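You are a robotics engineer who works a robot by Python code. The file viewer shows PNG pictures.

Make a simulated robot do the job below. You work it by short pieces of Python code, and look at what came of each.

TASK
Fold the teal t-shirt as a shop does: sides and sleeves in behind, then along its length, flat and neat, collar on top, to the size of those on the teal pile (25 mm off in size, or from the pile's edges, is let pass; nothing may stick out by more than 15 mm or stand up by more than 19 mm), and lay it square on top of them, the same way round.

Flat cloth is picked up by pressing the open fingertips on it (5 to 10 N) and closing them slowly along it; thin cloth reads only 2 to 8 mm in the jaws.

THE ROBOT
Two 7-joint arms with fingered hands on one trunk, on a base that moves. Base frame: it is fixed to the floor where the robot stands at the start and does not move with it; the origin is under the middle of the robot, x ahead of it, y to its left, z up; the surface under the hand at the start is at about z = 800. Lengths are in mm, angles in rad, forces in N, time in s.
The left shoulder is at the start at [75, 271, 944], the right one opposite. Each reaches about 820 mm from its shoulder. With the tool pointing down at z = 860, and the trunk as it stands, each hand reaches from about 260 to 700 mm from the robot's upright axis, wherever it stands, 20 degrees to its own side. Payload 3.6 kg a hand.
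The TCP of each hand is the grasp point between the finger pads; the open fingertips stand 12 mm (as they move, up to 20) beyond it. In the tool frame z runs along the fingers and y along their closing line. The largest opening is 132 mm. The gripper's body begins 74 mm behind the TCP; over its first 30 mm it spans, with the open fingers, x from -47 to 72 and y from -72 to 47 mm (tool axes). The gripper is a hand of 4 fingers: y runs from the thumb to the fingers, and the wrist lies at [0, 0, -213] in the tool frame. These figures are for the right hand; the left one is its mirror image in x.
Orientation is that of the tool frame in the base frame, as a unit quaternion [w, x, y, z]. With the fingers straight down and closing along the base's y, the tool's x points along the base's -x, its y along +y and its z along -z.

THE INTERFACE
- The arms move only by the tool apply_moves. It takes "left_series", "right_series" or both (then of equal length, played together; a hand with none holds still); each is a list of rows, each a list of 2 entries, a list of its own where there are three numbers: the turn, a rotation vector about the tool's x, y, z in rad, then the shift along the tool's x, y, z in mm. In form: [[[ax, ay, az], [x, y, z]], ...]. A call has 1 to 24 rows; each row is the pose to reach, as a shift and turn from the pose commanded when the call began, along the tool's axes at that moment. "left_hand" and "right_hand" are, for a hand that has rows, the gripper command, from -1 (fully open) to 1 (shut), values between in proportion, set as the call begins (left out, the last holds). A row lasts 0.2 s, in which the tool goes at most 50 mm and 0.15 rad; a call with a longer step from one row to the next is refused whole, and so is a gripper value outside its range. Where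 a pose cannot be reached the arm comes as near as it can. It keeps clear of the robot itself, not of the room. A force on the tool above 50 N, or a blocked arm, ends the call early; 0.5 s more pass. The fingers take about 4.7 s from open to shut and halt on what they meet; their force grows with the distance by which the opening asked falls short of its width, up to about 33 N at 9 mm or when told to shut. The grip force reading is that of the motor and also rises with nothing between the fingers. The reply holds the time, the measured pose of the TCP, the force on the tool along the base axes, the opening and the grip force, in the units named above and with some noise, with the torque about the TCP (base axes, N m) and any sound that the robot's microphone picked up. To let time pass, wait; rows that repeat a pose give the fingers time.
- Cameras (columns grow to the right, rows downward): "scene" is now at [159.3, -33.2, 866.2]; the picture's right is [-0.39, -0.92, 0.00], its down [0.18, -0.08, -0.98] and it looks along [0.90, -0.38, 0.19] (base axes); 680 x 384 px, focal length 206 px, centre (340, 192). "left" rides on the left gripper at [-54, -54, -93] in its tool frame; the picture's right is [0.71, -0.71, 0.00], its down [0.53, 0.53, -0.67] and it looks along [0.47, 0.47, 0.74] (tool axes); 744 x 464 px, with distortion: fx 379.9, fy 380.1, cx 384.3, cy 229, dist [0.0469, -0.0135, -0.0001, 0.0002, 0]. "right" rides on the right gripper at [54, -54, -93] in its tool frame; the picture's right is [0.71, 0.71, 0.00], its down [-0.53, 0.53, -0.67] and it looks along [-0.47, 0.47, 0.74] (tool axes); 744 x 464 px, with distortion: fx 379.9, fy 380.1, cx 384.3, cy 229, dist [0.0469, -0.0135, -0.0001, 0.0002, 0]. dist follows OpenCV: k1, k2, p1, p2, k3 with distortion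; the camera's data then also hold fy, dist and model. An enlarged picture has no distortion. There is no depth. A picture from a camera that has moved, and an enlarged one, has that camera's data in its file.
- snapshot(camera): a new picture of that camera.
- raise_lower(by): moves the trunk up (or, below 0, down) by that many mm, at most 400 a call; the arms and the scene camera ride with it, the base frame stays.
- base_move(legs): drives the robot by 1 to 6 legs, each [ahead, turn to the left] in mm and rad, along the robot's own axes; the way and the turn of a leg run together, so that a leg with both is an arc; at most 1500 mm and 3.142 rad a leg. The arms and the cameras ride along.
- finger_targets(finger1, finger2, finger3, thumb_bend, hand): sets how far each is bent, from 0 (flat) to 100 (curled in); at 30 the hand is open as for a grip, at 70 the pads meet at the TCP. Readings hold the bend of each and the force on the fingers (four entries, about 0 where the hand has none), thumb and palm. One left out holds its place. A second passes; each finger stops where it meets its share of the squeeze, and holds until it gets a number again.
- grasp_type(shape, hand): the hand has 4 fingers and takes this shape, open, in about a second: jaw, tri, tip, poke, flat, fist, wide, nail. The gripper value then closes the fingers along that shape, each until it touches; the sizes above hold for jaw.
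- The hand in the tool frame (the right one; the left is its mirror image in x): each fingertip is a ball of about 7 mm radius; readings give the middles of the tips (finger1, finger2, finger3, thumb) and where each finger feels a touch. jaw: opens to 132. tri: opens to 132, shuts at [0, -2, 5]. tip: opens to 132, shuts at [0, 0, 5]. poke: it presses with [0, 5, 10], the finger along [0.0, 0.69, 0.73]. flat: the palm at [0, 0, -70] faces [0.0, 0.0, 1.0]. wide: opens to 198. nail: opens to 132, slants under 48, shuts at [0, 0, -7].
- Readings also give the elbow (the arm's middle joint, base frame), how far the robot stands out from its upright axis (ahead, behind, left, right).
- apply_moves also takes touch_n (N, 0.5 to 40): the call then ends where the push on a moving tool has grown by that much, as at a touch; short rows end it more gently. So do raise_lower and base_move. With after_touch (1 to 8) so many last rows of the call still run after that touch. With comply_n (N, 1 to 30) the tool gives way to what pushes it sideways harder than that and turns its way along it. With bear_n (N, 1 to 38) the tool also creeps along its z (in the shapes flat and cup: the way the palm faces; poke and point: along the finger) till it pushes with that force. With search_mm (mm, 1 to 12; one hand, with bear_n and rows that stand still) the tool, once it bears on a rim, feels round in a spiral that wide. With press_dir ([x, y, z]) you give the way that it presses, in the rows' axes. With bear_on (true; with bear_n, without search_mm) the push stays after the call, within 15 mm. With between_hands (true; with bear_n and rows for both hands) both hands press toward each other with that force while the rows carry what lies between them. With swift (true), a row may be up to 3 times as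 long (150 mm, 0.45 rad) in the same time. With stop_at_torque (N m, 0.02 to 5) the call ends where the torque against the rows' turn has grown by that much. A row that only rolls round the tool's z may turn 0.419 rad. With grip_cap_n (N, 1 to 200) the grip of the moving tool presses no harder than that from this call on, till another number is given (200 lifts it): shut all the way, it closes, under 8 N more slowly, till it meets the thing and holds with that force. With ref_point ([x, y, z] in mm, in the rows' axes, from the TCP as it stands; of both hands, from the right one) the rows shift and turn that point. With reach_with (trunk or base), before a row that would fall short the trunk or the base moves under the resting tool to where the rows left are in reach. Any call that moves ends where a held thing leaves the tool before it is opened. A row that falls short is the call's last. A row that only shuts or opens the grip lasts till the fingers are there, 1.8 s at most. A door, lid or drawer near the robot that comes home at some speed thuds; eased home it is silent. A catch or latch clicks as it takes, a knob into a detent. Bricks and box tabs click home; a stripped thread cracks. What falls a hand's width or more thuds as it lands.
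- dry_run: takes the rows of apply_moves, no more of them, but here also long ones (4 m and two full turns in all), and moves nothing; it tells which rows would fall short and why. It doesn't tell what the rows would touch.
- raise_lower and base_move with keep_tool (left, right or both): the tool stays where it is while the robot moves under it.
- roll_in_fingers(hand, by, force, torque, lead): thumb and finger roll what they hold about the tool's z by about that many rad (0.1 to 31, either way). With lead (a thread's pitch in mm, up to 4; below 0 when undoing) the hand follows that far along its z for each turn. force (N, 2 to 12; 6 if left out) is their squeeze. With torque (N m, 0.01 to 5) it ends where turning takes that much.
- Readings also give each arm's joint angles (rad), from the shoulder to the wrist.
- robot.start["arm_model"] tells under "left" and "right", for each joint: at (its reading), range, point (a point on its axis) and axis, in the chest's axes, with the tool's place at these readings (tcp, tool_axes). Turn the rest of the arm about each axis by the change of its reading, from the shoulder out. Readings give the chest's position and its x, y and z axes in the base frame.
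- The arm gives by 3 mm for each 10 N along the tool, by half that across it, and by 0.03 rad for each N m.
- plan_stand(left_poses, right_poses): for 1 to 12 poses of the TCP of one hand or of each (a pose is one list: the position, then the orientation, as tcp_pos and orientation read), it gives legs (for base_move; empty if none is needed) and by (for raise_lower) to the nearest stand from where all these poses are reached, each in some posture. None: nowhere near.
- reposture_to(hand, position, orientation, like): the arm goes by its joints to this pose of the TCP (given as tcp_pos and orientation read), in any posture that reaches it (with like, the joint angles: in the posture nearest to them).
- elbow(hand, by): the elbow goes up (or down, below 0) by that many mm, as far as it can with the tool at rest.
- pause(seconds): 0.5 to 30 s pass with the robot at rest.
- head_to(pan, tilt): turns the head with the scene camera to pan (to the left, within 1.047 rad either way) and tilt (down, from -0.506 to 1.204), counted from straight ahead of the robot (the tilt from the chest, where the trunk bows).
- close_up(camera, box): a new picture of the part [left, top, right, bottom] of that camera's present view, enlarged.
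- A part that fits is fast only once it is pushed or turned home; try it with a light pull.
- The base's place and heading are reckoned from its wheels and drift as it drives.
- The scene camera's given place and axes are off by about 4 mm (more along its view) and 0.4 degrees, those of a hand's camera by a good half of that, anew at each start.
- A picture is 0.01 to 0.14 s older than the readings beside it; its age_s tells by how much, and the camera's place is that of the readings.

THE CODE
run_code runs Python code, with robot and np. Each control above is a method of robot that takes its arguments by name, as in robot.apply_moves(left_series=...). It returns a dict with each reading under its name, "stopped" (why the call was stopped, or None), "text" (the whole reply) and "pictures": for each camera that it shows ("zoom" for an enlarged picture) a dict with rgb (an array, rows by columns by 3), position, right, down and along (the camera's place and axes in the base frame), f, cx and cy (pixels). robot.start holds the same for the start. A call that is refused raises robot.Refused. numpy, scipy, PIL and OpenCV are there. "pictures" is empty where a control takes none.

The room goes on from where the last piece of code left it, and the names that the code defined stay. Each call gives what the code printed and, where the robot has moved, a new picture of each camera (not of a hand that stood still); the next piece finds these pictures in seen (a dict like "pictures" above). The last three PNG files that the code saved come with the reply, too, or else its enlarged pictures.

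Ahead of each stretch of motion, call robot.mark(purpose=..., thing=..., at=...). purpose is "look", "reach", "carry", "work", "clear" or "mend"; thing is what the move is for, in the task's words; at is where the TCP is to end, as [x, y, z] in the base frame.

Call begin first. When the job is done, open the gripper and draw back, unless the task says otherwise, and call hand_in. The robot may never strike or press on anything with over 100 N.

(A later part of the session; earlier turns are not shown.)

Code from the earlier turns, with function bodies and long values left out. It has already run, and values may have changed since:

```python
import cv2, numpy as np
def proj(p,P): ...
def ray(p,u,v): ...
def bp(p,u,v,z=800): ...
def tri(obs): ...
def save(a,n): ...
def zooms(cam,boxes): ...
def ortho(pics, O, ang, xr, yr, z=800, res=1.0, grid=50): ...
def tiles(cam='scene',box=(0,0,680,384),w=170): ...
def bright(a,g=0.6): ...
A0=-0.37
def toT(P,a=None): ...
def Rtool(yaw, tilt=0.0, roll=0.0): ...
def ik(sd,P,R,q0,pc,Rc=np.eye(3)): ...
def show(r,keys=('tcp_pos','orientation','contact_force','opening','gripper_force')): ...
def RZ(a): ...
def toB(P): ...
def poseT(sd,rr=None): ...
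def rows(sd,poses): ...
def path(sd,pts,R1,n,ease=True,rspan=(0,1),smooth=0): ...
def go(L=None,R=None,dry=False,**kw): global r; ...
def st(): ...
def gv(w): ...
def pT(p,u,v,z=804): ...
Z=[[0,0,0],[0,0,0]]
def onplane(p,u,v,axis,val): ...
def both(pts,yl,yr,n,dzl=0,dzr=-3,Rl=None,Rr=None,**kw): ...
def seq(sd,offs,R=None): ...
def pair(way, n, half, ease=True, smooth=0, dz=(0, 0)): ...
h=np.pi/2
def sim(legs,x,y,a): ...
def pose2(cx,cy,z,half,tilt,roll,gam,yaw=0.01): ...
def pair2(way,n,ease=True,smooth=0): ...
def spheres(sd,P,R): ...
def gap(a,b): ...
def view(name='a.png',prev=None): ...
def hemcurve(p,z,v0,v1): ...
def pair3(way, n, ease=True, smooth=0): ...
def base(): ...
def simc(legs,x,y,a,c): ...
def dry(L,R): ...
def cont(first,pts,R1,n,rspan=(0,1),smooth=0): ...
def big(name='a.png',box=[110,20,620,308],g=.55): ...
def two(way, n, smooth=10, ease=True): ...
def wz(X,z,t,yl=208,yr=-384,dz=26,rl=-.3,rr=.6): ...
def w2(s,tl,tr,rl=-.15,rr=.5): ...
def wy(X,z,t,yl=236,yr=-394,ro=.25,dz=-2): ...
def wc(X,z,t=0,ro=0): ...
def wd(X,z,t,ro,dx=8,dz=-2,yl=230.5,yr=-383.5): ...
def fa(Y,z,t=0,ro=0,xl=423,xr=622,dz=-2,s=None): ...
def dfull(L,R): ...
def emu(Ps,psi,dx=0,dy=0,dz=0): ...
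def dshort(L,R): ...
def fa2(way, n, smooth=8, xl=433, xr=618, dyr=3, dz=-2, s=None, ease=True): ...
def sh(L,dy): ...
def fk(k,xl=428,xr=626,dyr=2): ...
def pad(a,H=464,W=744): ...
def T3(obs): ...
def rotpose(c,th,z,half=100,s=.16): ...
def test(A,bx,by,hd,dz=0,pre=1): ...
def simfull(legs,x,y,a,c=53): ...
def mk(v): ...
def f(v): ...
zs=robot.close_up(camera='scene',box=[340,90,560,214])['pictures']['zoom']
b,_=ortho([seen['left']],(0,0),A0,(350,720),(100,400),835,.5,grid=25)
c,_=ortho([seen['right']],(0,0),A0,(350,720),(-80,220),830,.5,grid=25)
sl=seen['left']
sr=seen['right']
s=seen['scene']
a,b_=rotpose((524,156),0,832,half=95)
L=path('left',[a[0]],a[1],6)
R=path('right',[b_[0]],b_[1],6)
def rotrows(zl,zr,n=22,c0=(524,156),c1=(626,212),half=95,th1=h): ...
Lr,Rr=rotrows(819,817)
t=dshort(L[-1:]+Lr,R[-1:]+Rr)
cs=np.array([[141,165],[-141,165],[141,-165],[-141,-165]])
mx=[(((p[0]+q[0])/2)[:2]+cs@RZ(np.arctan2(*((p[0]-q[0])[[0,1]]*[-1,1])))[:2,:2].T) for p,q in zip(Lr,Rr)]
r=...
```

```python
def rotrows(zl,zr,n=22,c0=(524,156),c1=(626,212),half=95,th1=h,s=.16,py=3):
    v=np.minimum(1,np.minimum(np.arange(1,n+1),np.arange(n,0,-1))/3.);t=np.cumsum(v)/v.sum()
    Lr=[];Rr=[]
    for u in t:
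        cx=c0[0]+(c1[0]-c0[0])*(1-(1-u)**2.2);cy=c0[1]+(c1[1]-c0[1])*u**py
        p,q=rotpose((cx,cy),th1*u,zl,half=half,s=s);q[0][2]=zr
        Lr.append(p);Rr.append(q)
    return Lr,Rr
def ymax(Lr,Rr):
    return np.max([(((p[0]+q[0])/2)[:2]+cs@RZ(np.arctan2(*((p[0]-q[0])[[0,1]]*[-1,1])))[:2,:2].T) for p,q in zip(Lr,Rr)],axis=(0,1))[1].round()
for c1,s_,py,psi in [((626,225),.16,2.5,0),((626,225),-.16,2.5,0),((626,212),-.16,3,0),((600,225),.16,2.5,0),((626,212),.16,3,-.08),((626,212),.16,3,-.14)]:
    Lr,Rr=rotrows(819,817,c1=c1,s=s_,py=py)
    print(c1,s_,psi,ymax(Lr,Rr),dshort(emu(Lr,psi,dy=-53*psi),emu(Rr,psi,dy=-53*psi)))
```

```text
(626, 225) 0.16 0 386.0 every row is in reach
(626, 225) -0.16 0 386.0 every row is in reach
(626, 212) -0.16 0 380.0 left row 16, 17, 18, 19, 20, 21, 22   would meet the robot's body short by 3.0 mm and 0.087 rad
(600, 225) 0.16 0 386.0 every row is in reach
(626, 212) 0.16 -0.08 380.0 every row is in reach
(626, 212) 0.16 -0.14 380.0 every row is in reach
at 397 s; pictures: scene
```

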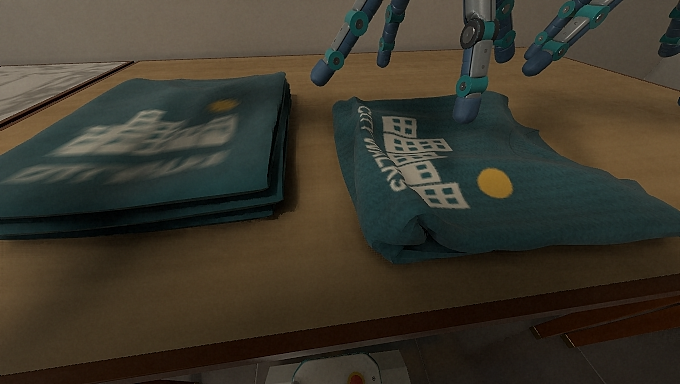

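```python
go(L,R)
r=robot.apply_moves(left_series=[Z]*9,right_series=[Z]*9,bear_n=6);st()
z=big('a.png',box=[300,70,680,285],g=.42)
```

```text
t 399.2 stopped None chest [278.8, 276.5, 1112.7]
  left [523.9 251.7 831.9] z [ 0.  0. -1.] y [0.99 0.17 0.  ] F [0.1 0.3 0.4] open 131.7 grip 0.0 ff [0.0, 0.0, 0.0, 0.0, 0.0, 0.0]
  right [523.8  61.3 830.4] z [ 0. -0. -1.] y [0.99 0.15 0.  ] F [0.3 0.2 0.8] open 131.9 grip 0.0 ff [0.0, 0.1, 0.0, 0.1, 0.1, 0.1]
  > left joints allow a turn about the tool's z of: [1.571, -4.363]
  > right joints allow a turn about the tool's z of: [1.92, -4.014]
  > stops so far: 1
t 401.5 stopped None chest [278.5, 276.7, 1112.7]
  left [523.6 251.7 821.9] z [ 0.  0. -1.] y [0.99 0.17 0.  ] F [0.5 0.5 4.5] open 131.8 grip 0.2 ff [0.1, 0.0, 0.0, 0.0, 0.0, 0.0]
  right [524.   61.6 822.6] z [ 0. -0. -1.] y [0.99 0.15 0.  ] F [ 0.1 -0.1  2.5] open 130.8 grip 0.0 ff [0.0, 0.0, 0.0, 0.1, 0.0, 0.0]
  > left joints allow a turn about the tool's z of: [1.571, -4.363]
  > right joints allow a turn about the tool's z of: [1.92, -4.014]
  > stops so far: 1
at 402 s; pictures: scene, right, left, a.png
```

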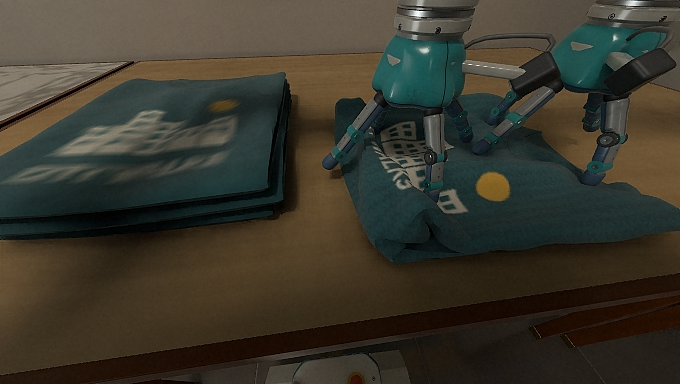

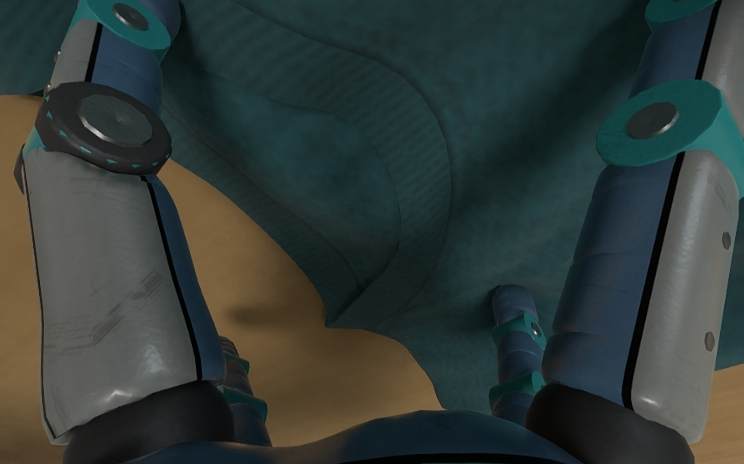

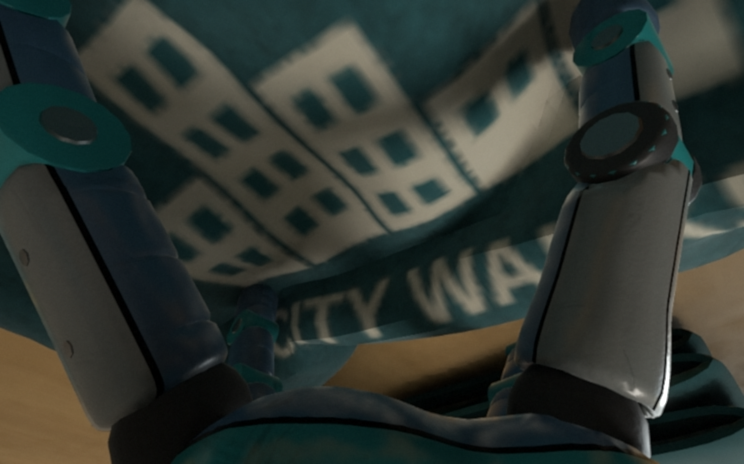

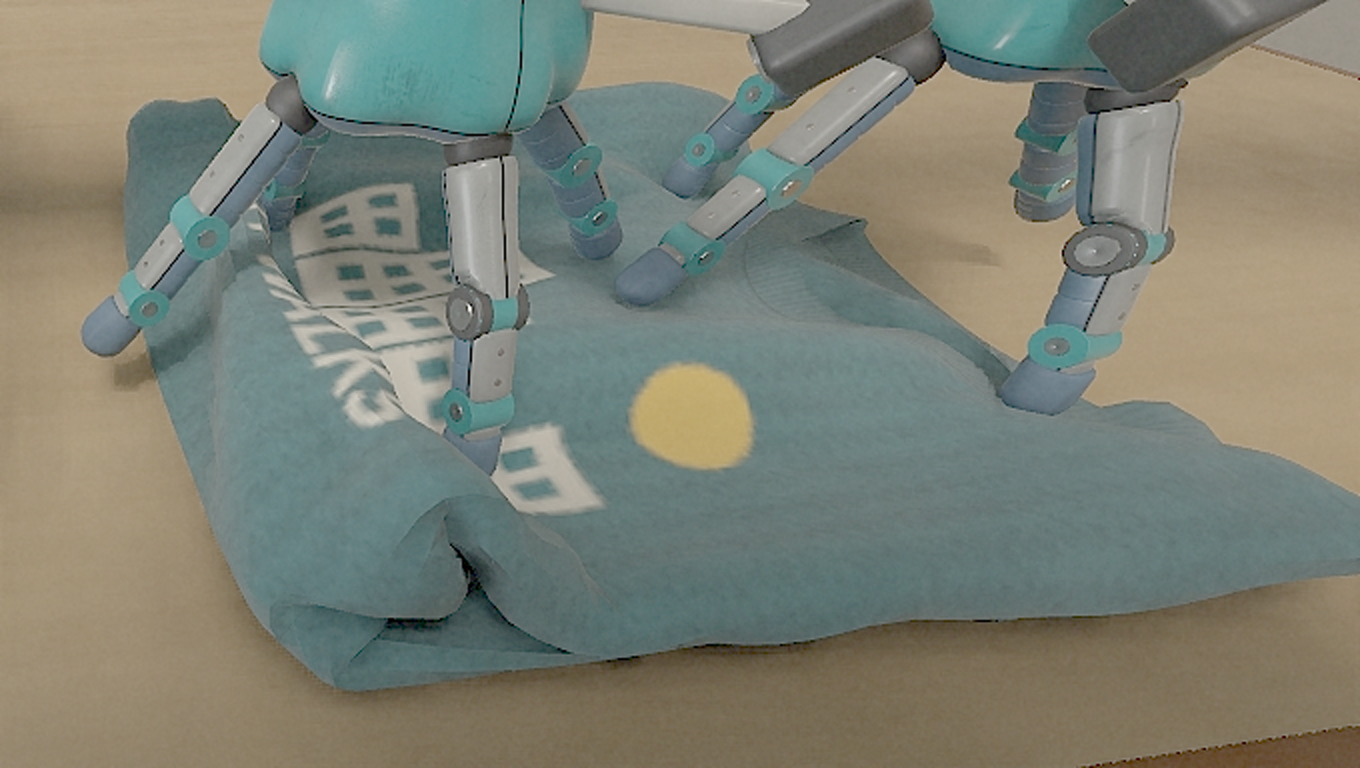

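```python
robot.mark(purpose='work',thing='teal t-shirt: turn the pack the same way round as the pile',at=toB([529,225,821]).round().tolist())
zl=poseT('left')[0][2];zr=poseT('right')[0][2]
Lr,Rr=rotrows(zl,zr,n=24,c1=(624,225),py=2.5)
go(seq('left',[[0,0,0]]*3)+Lr[:10],seq('right',[[0,0,0]]*3)+Rr[:10],bear_n=5)
z=big('a.png',box=[280,50,680,276],g=.42)
```

```text
t 404.8 stopped None chest [278.4, 276.7, 1112.7]
  left [536.2 239.5 821.5] z [ 0.  0. -1.] y [0.7  0.71 0.  ] F [1.2 0.  5.3] open 130.9 grip 0.1 ff [0.1, 0.0, 0.1, 0.0, 0.1, 0.0]
  right [648.2  87.6 818.7] z [-0.01  0.   -1.  ] y [ 0.69  0.72 -0.  ] F [-1.1 -0.5  4.1] open 130.5 grip 0.1 ff [0.0, 0.1, 0.1, 0.1, 0.0, 0.0]
  > left joints allow a turn about the tool's z of: [2.094, -3.84]
  > right joints allow a turn about the tool's z of: [2.967, -2.967]
  > stops so far: 1
at 405 s; pictures: scene, right, left, a.png
```

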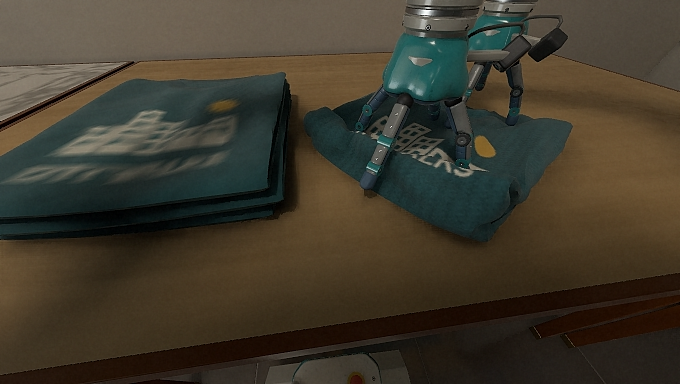

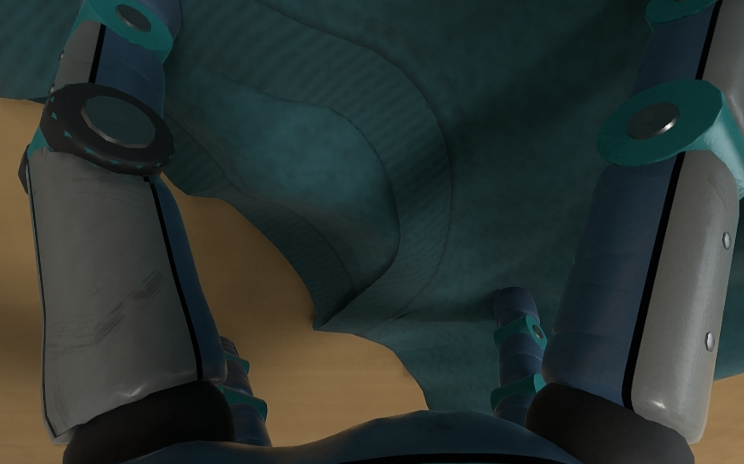

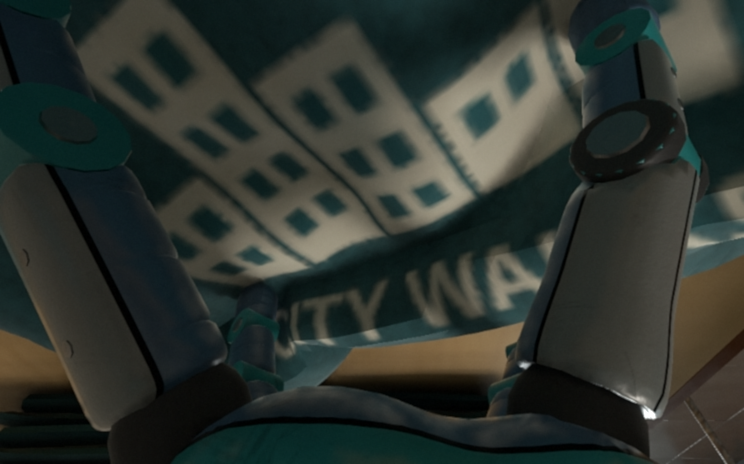

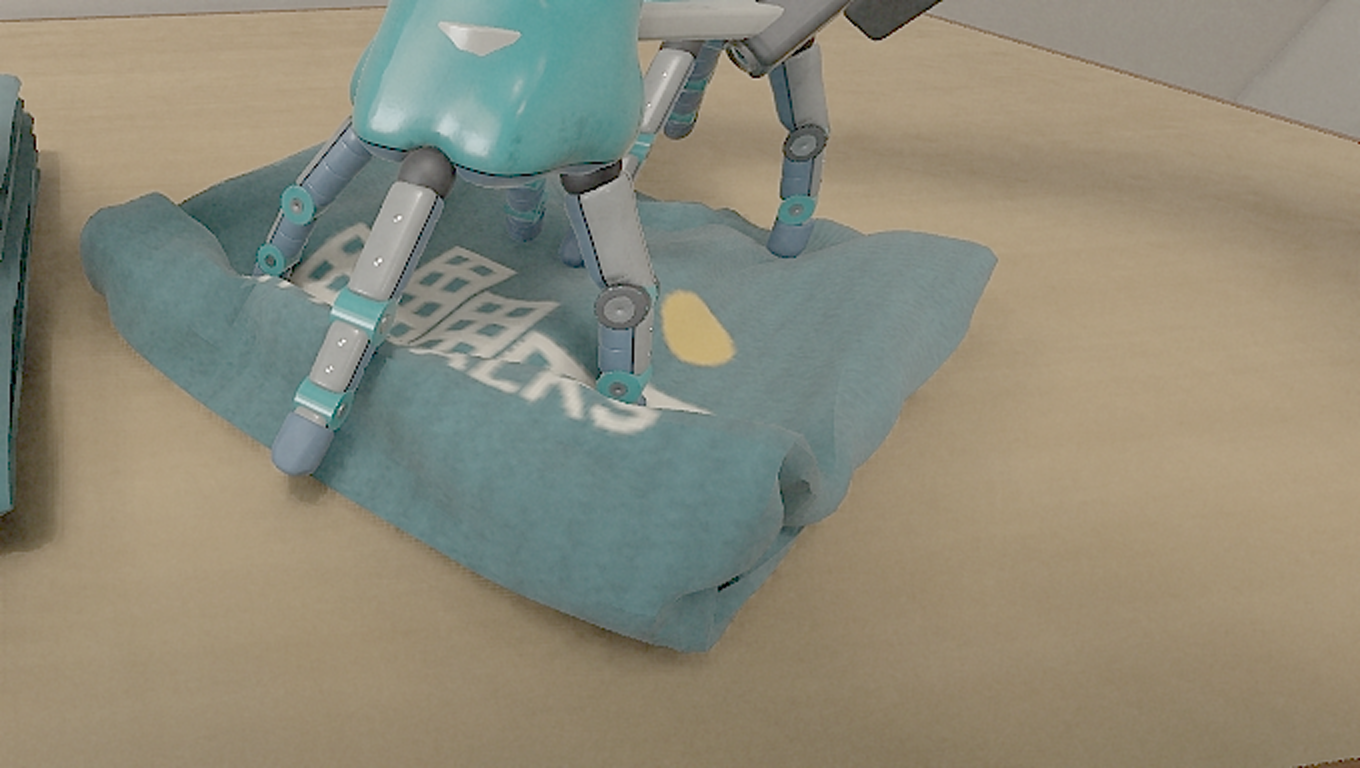

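```python
zl=poseT('left')[0][2];zr=poseT('right')[0][2]
Lr,Rr=rotrows(zl,zr,n=24,c1=(624,225),py=2.5)
go(Lr[10:],Rr[10:],bear_n=5)
robot.mark(purpose='clear',thing='teal t-shirt: lift off the turned pack',at=toB([529,235,905]).round().tolist())
L=path('left',[[529,226,860],[529,236,910]],None,6,smooth=10);R=path('right',[[719,226,858],[719,236,908]],None,6,smooth=10)
print(dshort(L,R));go(L,R)
z=big('a.png',box=[240,40,600,243],g=.42)
```

```text
t 410.1 stopped None chest [278.6, 276.7, 1112.8]
  left [528.7 224.6 821.8] z [-0.  0. -1.] y [-0.16  0.99  0.  ] F [1.9 0.2 4.9] open 131.6 grip 0.0 ff [0.2, 0.0, 0.1, 0.0, 0.0, 0.0]
  right [719.4 224.4 818.5] z [ 0. -0. -1.] y [-0.16  0.99 -0.  ] F [-0.7 -1.6  5.5] open 131.2 grip 0.0 ff [0.0, 0.0, 0.1, 0.1, 0.1, 0.1]
  > left joints allow a turn about the tool's z of: [2.967, -2.793]
  > right joints allow a turn about the tool's z of: [3.84, -2.094]
  > stops so far: 1
every row is in reach
t 412.6 stopped None chest [279.0, 276.4, 1112.4]
  left [528.9 236.9 906.7] z [-0.01 -0.   -1.  ] y [-0.17  0.99 -0.  ] F [ 0.2 -0.  -0.2] open 130.8 grip 0.1 ff [0.0, 0.0, 0.1, 0.1, 0.1, 0.0]
  right [719.2 236.5 906.5] z [ 0.  0. -1.] y [-0.16  0.99  0.  ] F [ 0.3  0.3 -0.4] open 132.0 grip 0.0 ff [0.1, 0.0, 0.0, 0.1, 0.0, 0.0]
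  > left joints allow a turn about the tool's z of: [3.142, -2.793]
  > right joints allow a turn about the tool's z of: [4.189, -2.094]
  > stops so far: 1
at 413 s; pictures: scene, right, left, a.png
```

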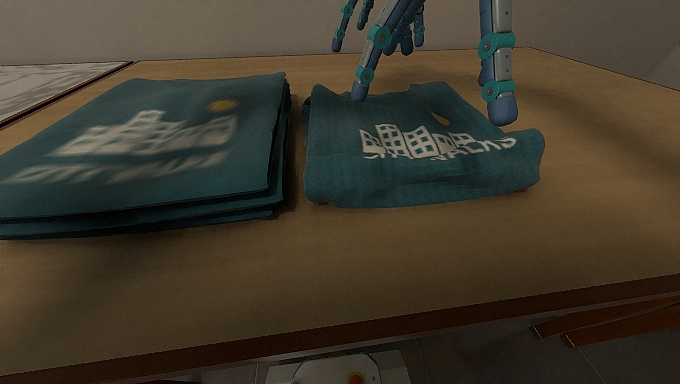

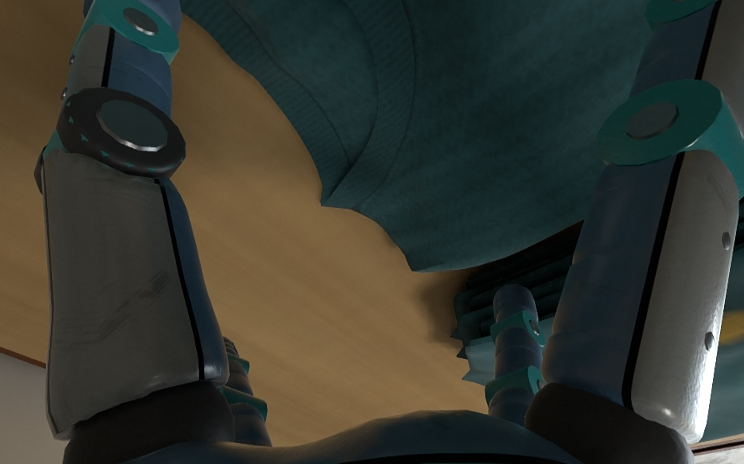

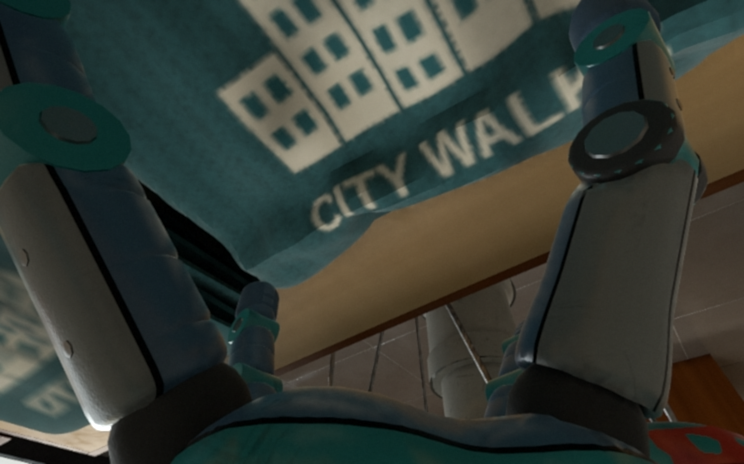

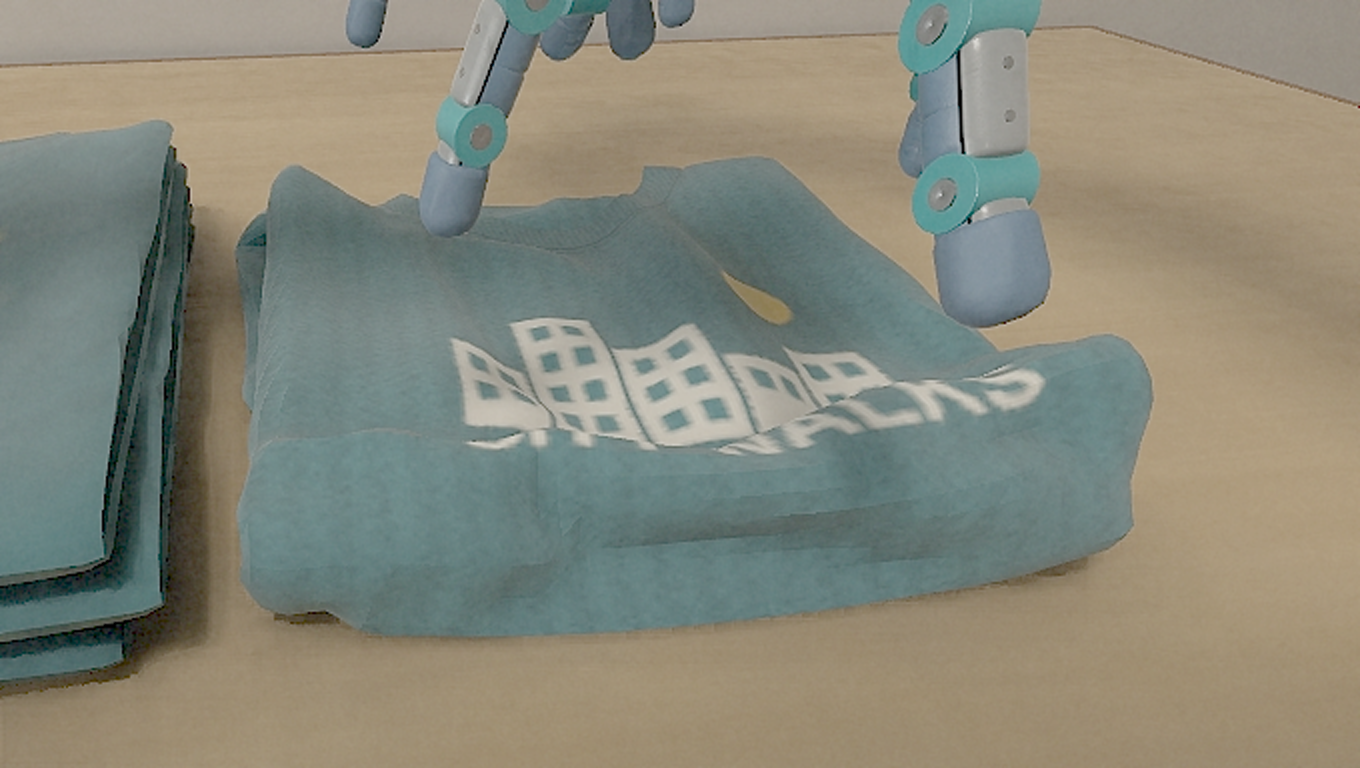

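```python
zs=robot.close_up(camera='scene',box=[290,100,560,252])['pictures']['zoom']
b,_=ortho([seen['left']],(0,0),A0,(400,700),(50,420),850,.5,grid=25)
c,_=ortho([zs],(0,0),A0,(400,700),(50,420),850,.5,grid=25)
save(np.hstack([b,c]),'b.png')
Rp=Rtool(h)
L=path('left',[[505,300,900],[505,300,880]],Rp,14,smooth=10);R=path('right',[[690,150,915],[580,120,915],[505,150,895],[505,150,878]],Rp,14,smooth=25)
print([gap(p,q) for p,q in zip(L,R)])
print(dshort(L+[(np.array([488,300,820.]),Rp)],R+[(np.array([488,150,818.]),Rp)]))
```

```text
[np.float64(32.4), np.float64(38.8), np.float64(43.3), np.float64(47.1), np.float64(47.0), np.float64(41.8), np.float64(38.9), np.float64(39.6), np.float64(41.5), np.float64(40.6), np.float64(34.6), np.float64(24.8), np.float64(20.1), np.float64(20.0)]
every row is in reach
at 413 s; pictures: scene, b.png
```

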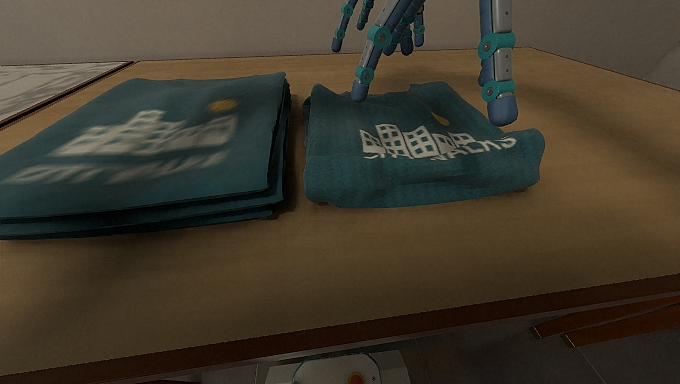

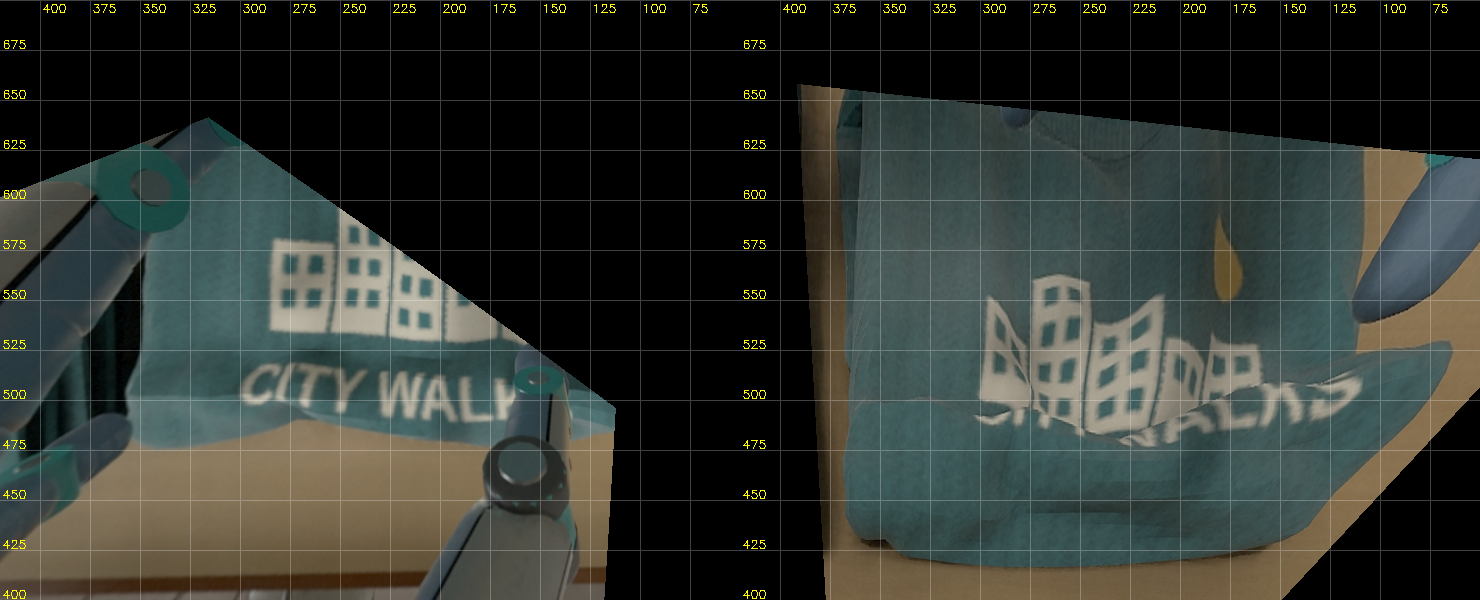

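```python
robot.mark(purpose='work',thing='teal t-shirt: press the fold flat',at=toB([489,298,822]).round().tolist())
L=path('left',[[506,298,900],[506,298,875]],Rp,14,smooth=10);R=path('right',[[690,150,915],[580,120,915],[508,148,900],[508,148,878]],Rp,14,smooth=25)
L=cont(L,[[502,298,855],[490,298,828]],Rp,6,smooth=8);R=cont(R,[[503,148,858],[490,148,826]],Rp,6,smooth=8)
t=dshort(L,R);print(t)
go(L,R,left_hand=gv(70),right_hand=gv(70))
r=robot.apply_moves(left_series=[Z]*6,right_series=[Z]*6,bear_n=10);st()
z=big('a.png',box=[260,70,620,273],g=.42)
```

```text
every row is in reach
t 417.1 stopped None chest [278.8, 276.6, 1115.9]
  left [489.6 297.9 828.6] z [ 0.  0. -1.] y [0. 1. 0.] F [1.2 0.  0.6] open 70.3 grip 0.0 ff [0.0, 0.1, 0.0, 0.0, 0.0, 0.0]
  right [490.1 147.7 825.2] z [ 0.  0. -1.] y [0. 1. 0.] F [0.7 0.3 1.2] open 68.6 grip 0.0 ff [0.1, 0.0, 0.1, 0.1, 0.0, 0.0]
  > left joints allow a turn about the tool's z of: [3.142, -2.967]
  > right joints allow a turn about the tool's z of: [3.142, -2.967]
  > stops so far: 1
t 418.7 stopped None chest [278.3, 277.0, 1115.9]
  left [489.4 297.6 821.8] z [ 0.01  0.01 -1.  ] y [0.   1.   0.01] F [ 1.8 -0.5  8.1] open 69.1 grip 0.2 ff [0.0, 0.0, 0.0, 0.1, 0.0, 0.1]
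  right [491.1 148.3 818. ] z [ 0.01 -0.01 -1.  ] y [ 0.    1.   -0.01] F [ 1.2 -0.4  7.2] open 69.8 grip 0.0 ff [0.0, 0.1, 0.0, 0.0, 0.0, 0.1]
  > left joints allow a turn about the tool's z of: [3.142, -3.142]
  > right joints allow a turn about the tool's z of: [3.142, -2.967]
  > stops so far: 1
at 419 s; pictures: scene, right, left, a.png
```

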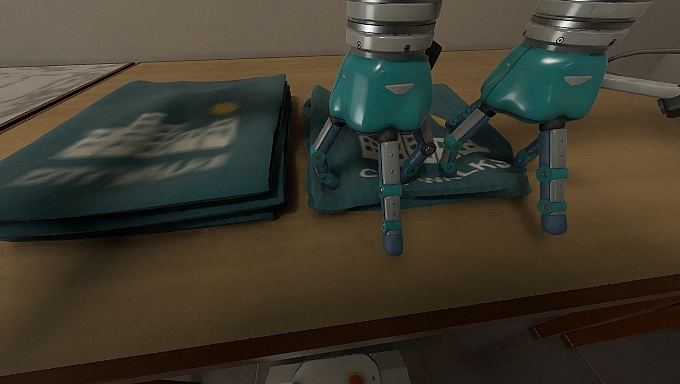

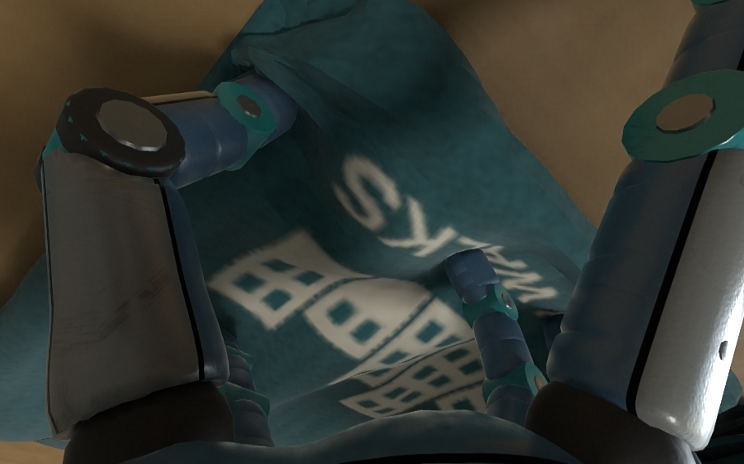

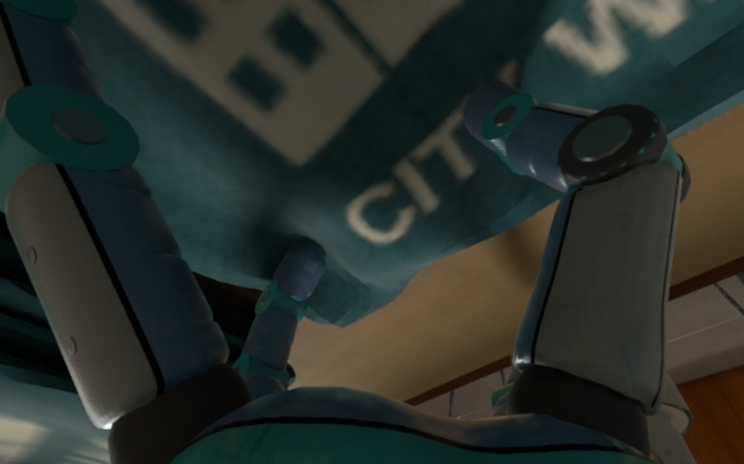

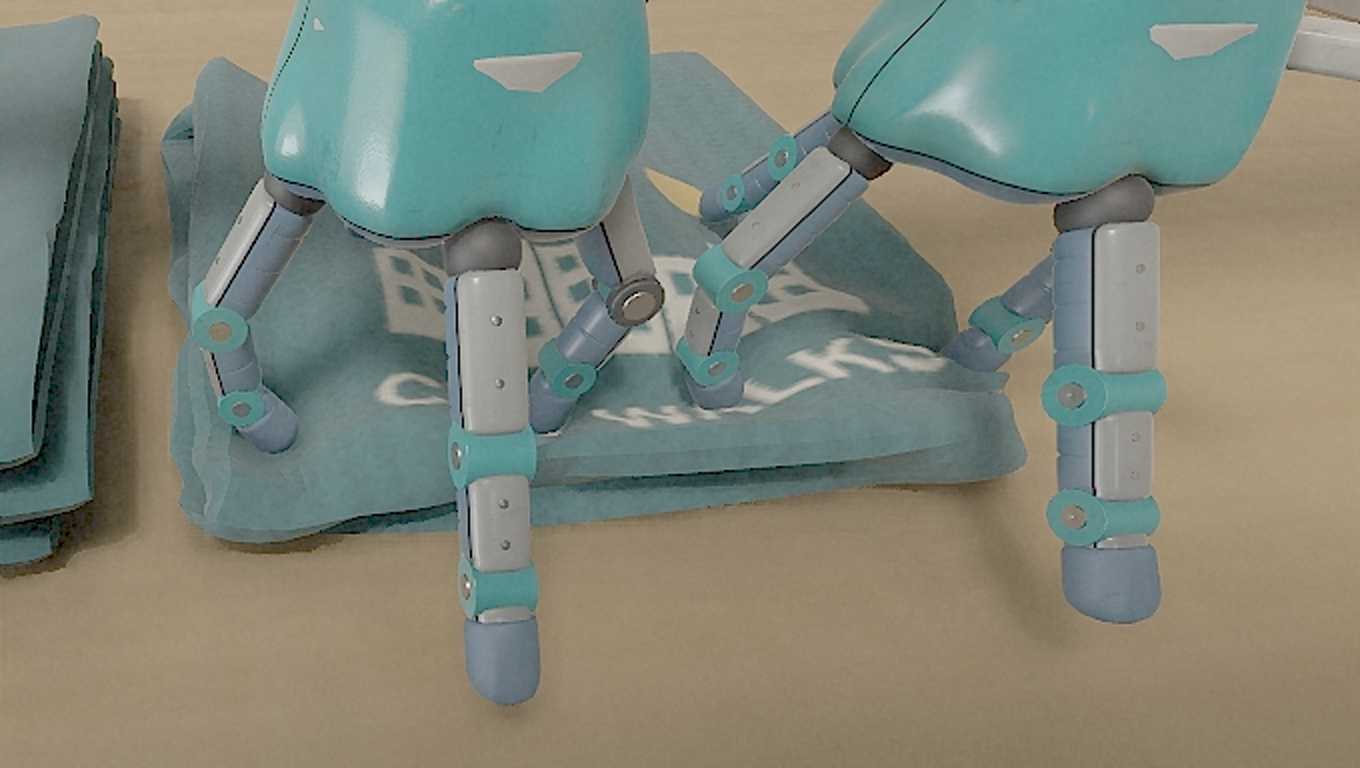

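```python
robot.mark(purpose='clear',thing='teal t-shirt: lift off the pressed fold',at=toB([500,298,915]).round().tolist())
L=path('left',[[489,298,850],[500,298,915]],None,6,smooth=10);R=path('right',[[490,148,848],[500,148,915]],None,6,smooth=10)
go(L,R)
z=big('a.png',box=[280,80,570,244],g=.42)
```

```text
t 420.7 stopped None chest [278.8, 276.5, 1115.8]
  left [500.7 299.1 910.6] z [ 0.  0. -1.] y [0. 1. 0.] F [ 0.4  0.3 -0.3] open 70.3 grip 0.1 ff [0.0, 0.1, 0.1, 0.0, 0.0, 0.0]
  right [499.7 147.1 912.2] z [ 0.  0. -1.] y [0. 1. 0.] F [ 0.4  0.1 -0.1] open 69.8 grip 0.0 ff [0.0, 0.0, 0.0, 0.0, 0.0, 0.0]
  > left joints allow a turn about the tool's z of: [3.142, -2.793]
  > right joints allow a turn about the tool's z of: [3.142, -2.793]
  > stops so far: 1
at 421 s; pictures: scene, right, left, a.png
```

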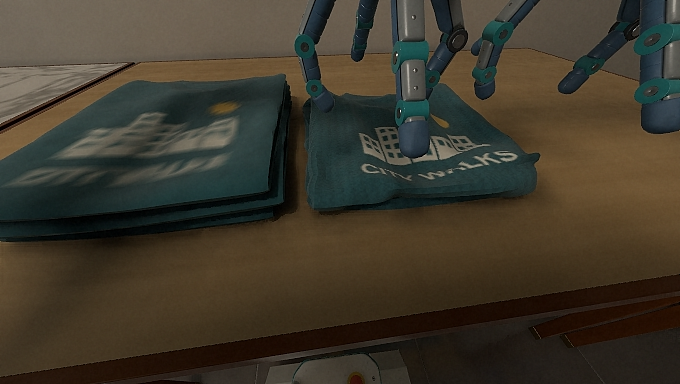

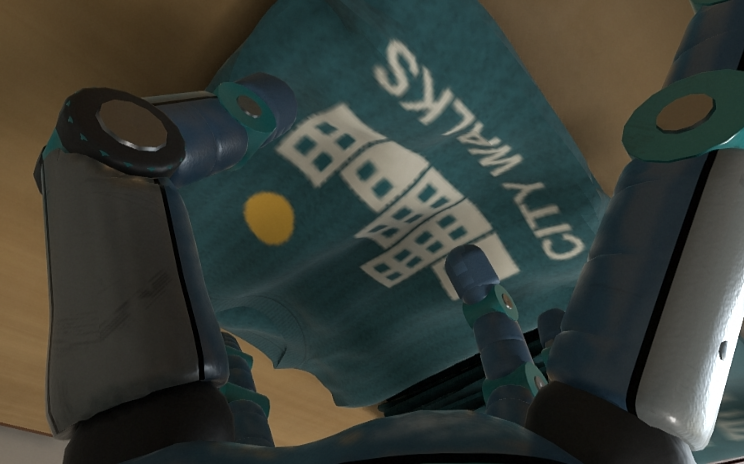

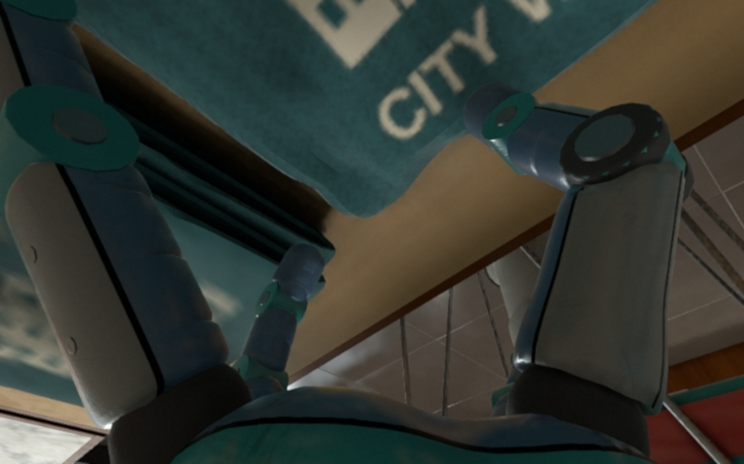

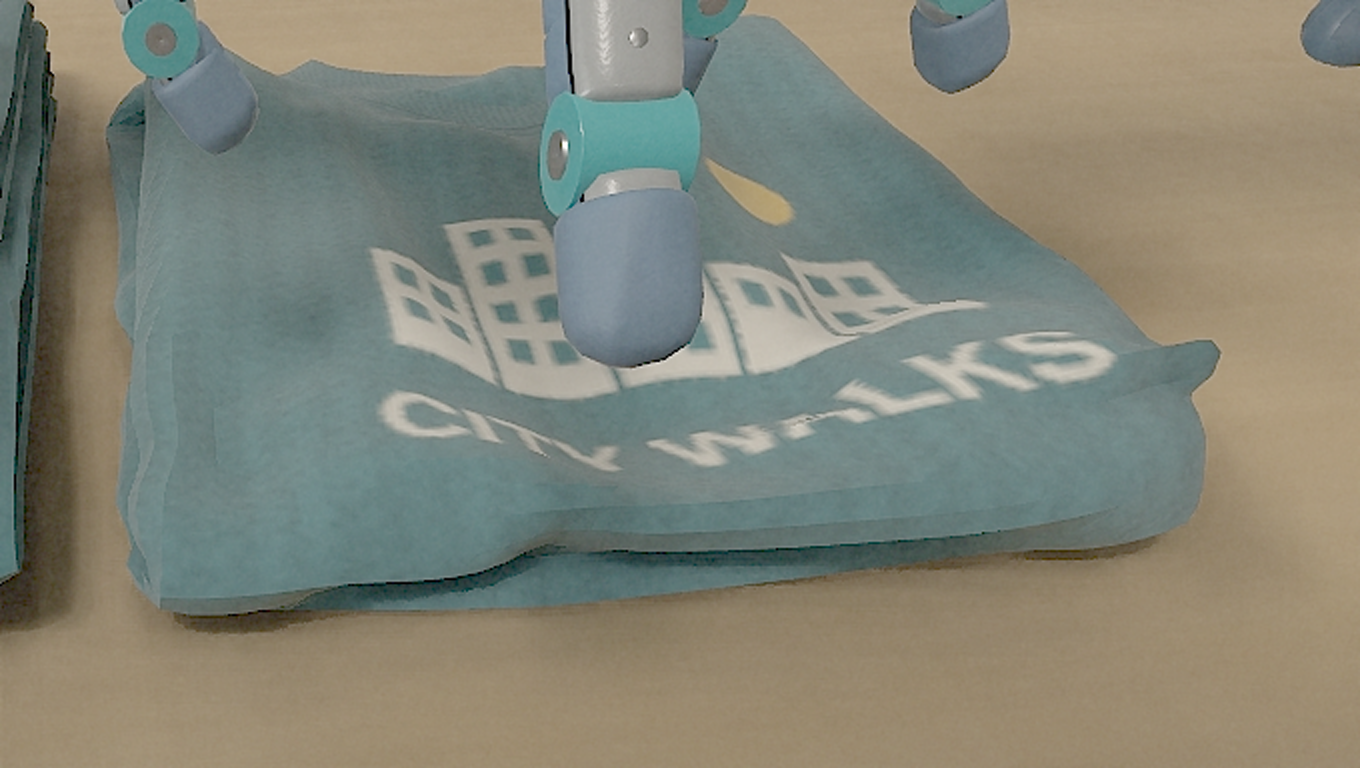

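```python
sl=seen['left'];sr=seen['right'];s=seen['scene']
zr=robot.close_up(camera='right',box=[180,0,620,274])['pictures']['zoom']
zr2=robot.close_up(camera='right',box=[180,170,620,444])['pictures']['zoom']
save(np.vstack([bright(zr['rgb'],.45),bright(zr2['rgb'],.45)]),'a.png')
b,_=ortho([sl],(0,0),A0,(400,830),(40,440),835,.6,grid=25)
c,_=ortho([sr],(0,0),A0,(400,830),(40,440),835,.6,grid=25)
save(np.hstack([b,c]),'b.png')
print(z['rgb'].shape)
```

```text
(384, 680, 3)
at 421 s; pictures: a.png, b.png
```

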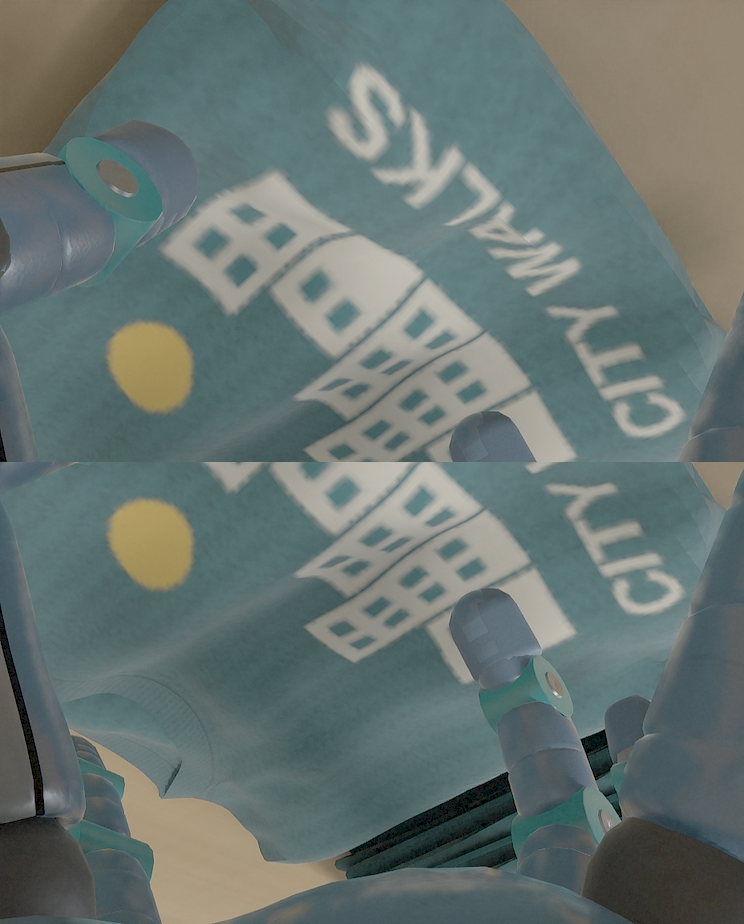

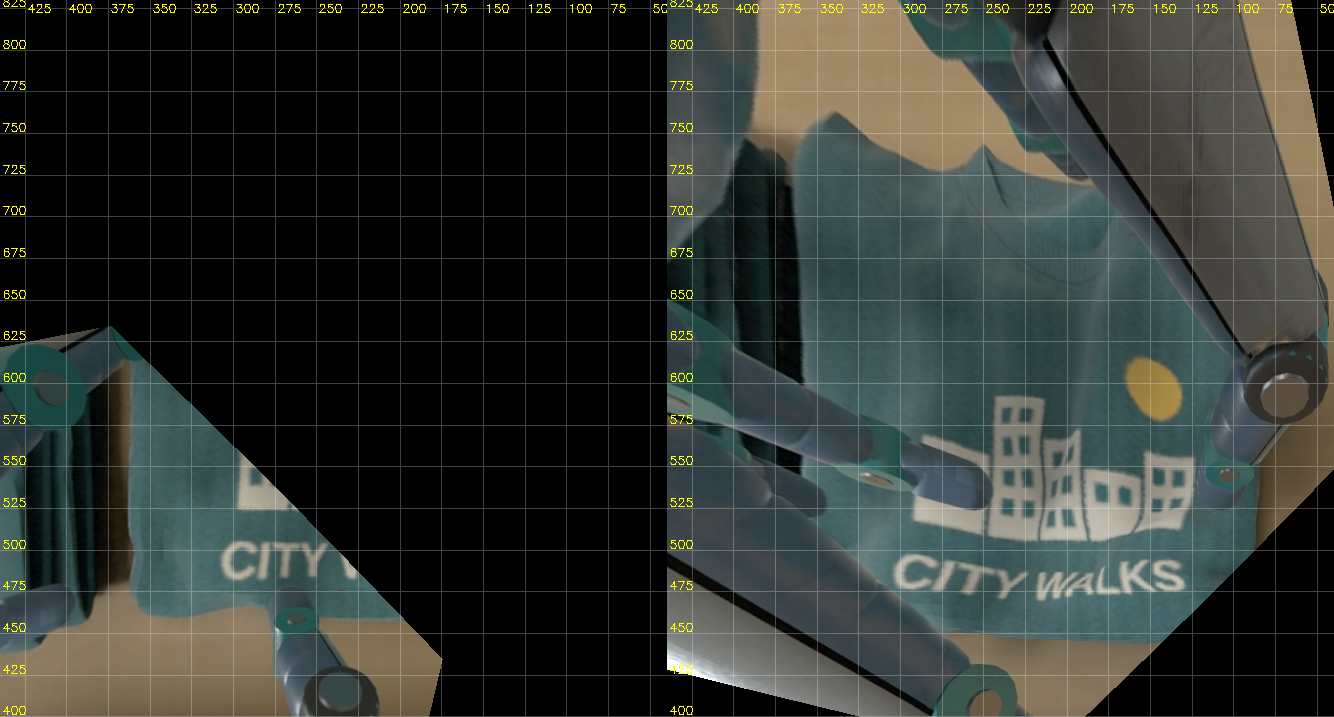

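```python
H=zr['rgb'].shape[0]
pairs={'b1 top left':((zr2,466,684-H),(372,248)),'b1 bottom left':((zr2,577,636-H),(395,345)),'b2 top left':((zr2,357,661-H),(444,224)),
'b2/b1 bottom':((zr,531,386),(502,390)),'b3/b2 bottom':((zr,487,330),(620,392)),'b4/b3 bottom':((zr,424,277),(745,374)),'b5 top left':((zr,228,316),(783,254)),'b5 top right':((zr,160,247),(876,262)),
'b5 bottom right':((zr,278,170),(990,305)),'S':((zr,352,115),(1065,355)),'C':((zr,648,405),(425,415)),'W':((zr,545,268),(705,445)),'sun':((zr,151,366),(752,192)),'left neck tip':((zr2,162,797-H),(313,61))}
for k,(a,(u,v)) in pairs.items(): print(k,T3([a,(z,u/2,v/2)]))
```

```text
b1 top left (array([571.9, 290.9, 834.3]), array([2.3, 2.3]))
b1 bottom left (array([519.5, 294.3, 836.2]), array([1.5, 1.5]))
b2 top left (array([606.2, 258.4, 821.2]), array([3., 3.]))
b2/b1 bottom (array([516. , 262.9, 820.8]), array([1.7, 1.7]))
b3/b2 bottom (array([512.1, 229.6, 820.1]), array([1.9, 1.9]))
b4/b3 bottom (array([511.9, 194.2, 823.8]), array([1.7, 1.7]))
b5 top left (array([567.8, 156.9, 827. ]), array([1.6, 1.6]))
b5 top right (array([563.6, 126. , 824.3]), array([1.8, 1.8]))
b5 bottom right (array([510.7, 131.7, 842.8]), array([1.8, 1.8]))
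S (array([484.3, 133.2, 847.2]), array([0.2, 0.2]))
C (array([487.8, 291.4, 834.6]), array([4., 4.]))
W (array([482. , 218.9, 825.2]), array([2.1, 2.1]))
sun (array([604.5, 150.6, 828.8]), array([2.2, 2.2]))
left neck tip (array([796.1, 278.7, 807.1]), array([2.9, 2.9]))
at 421 s; pictures: none, as the robot has not moved
```

```python
print('hem left corner',pT(z,110/2,125/2,822),pT(z,110/2,125/2,830))
stg=0.12
ks=[(316,890,0,0,0),(316,820,0,0,0),(345,890,.1,.1,1),(420,925,.25,.12,1),(540,940,.4,.12,1),(592,905,.5,.05,0),(605,890,.5,0,0),(636,895,.55,0,0),(620,940,.5,0,0)]
A=[fk(k,500,708,0) for k in ks]
b=base()
for hd in (.22,.3,.36,.42):
    cx,cy=b[0]+53*np.cos(b[2]),b[1]+53*np.sin(b[2])
    print(hd,test(A,cx-53*np.cos(hd),cy-53*np.sin(hd),hd))
```

```text
hem left corner [704.9 375.6 822. ] [686.  374.3 830. ]
0.22 right row 6, 7, 8, 9   would meet the robot's body short by 46.0 mm and 0.105 rad
0.3 right row 8  row 8: the arm is stretched short by 11.0 mm and 0.017 rad
0.36 left row 2   would meet the robot's body short by 42.0 mm and 0.0 rad
0.42 left row 1, 2, 3   would meet the robot's body short by 19.0 mm and 0.052 rad
at 421 s; pictures: scene
```

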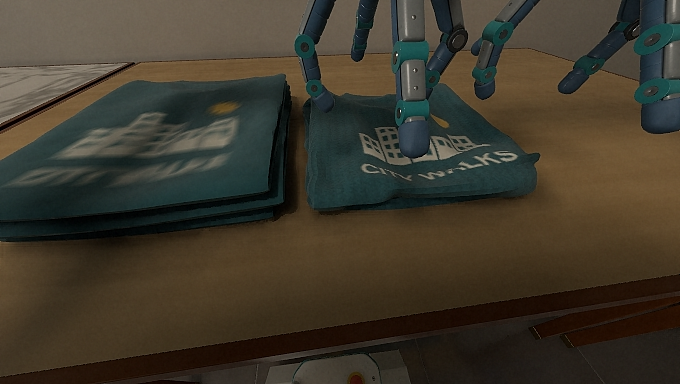

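```python
stg=0.15
robot.mark(purpose='reach',thing='teal t-shirt: left edge of the pack, to lay it on the pile',at=toB([500,316,910]).round().tolist())
b=base();hd=0.29
cx,cy=b[0]+53*np.cos(b[2]),b[1]+53*np.sin(b[2])
a_,b_=fk((322,912,0,0,0),500,696,0)
(Pl,Rl),(Pr,Rr_)=emu([a_,b_],hd-b[2],dx=cx-53*np.cos(hd)-b[0],dy=cy-53*np.sin(hd)-b[1])
print(Pl,Pr)
L=path('left',[[497,298,912],Pl],Rl,12,smooth=10);R=path('right',[[600,115,915],Pr],Rr_,12,smooth=30)
print([gap(p,q) for p,q in zip(L,R)]);t=dshort(L,R);print(t)
if t.startswith('every'):
    go(L,R,left_hand=gv(50),right_hand=gv(50))
    r=robot.base_move(legs=[[0,round(hd-b[2],3)]]);st();print(base())
    r=robot.head_to(pan=-0.2,tilt=0.7);st()
    z=big('a.png',box=[140,40,600,300],g=.42)
```

```text
[476.68439163 234.90287753 912.        ] [663.75573527 176.41944066 910.        ]
[np.float64(23.5), np.float64(25.0), np.float64(23.4), np.float64(22.2), np.float64(25.4), np.float64(28.8), np.float64(31.1), np.float64(33.8), np.float64(39.6), np.float64(38.3), np.float64(33.0), np.float64(30.3)]
every row is in reach
t 423.5 stopped None chest [279.0, 276.3, 1112.7]
  left [476.5 235.1 912.1] z [-0. -0. -1.] y [ 0.15  0.99 -0.  ] F [ 0.3  0.2 -0.3] open 49.7 grip 0.1 ff [0.0, 0.0, 0.0, 0.0, 0.0, 0.0]
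  right [663.2 177.7 909.8] z [ 0. -0. -1.] y [ 0.14  0.99 -0.  ] F [0.3 0.2 0. ] open 48.5 grip 0.0 ff [0.0, 0.1, 0.0, 0.0, 0.1, 0.1]
  > left joints allow a turn about the tool's z of: [2.967, -2.967]
  > right joints allow a turn about the tool's z of: [3.491, -2.443]
  > stops so far: 1
t 425.5 stopped None chest [274.3, 264.5, 1112.7]
  left [499.1 322.  912. ] z [-0. -0. -1.] y [-0.15  0.99 -0.  ] F [ 0.2  0.2 -0.1] open 49.7 grip 0.1 ff [0.1, 0.0, 0.0, 0.1, 0.0, 0.0]
  right [694.8 322.5 910.3] z [ 0. -0. -1.] y [-0.16  0.99 -0.  ] F [0.2 0.2 0. ] open 48.5 grip 0.0 ff [0.0, 0.0, 0.0, 0.0, 0.1, 0.1]
  > stops so far: 1
(np.float64(152.1), np.float64(342.5), 0.288)
t 426.6 stopped None chest [275.4, 264.8, 1112.9]
  left [500.  321.7 911.3] z [-0. -0. -1.] y [-0.15  0.99 -0.  ] F [ 0.2  0.6 -0.3] open 49.7 grip 0.0 ff [0.0, 0.1, 0.1, 0.0, 0.0, 0.1]
  right [695.5 321.8 909.6] z [ 0. -0. -1.] y [-0.16  0.99 -0.  ] F [0.3 0.3 0.1] open 48.5 grip 0.1 ff [0.1, 0.0, 0.1, 0.0, 0.1, 0.1]
  > stops so far: 1
at 427 s; pictures: scene, right, left, a.png
```

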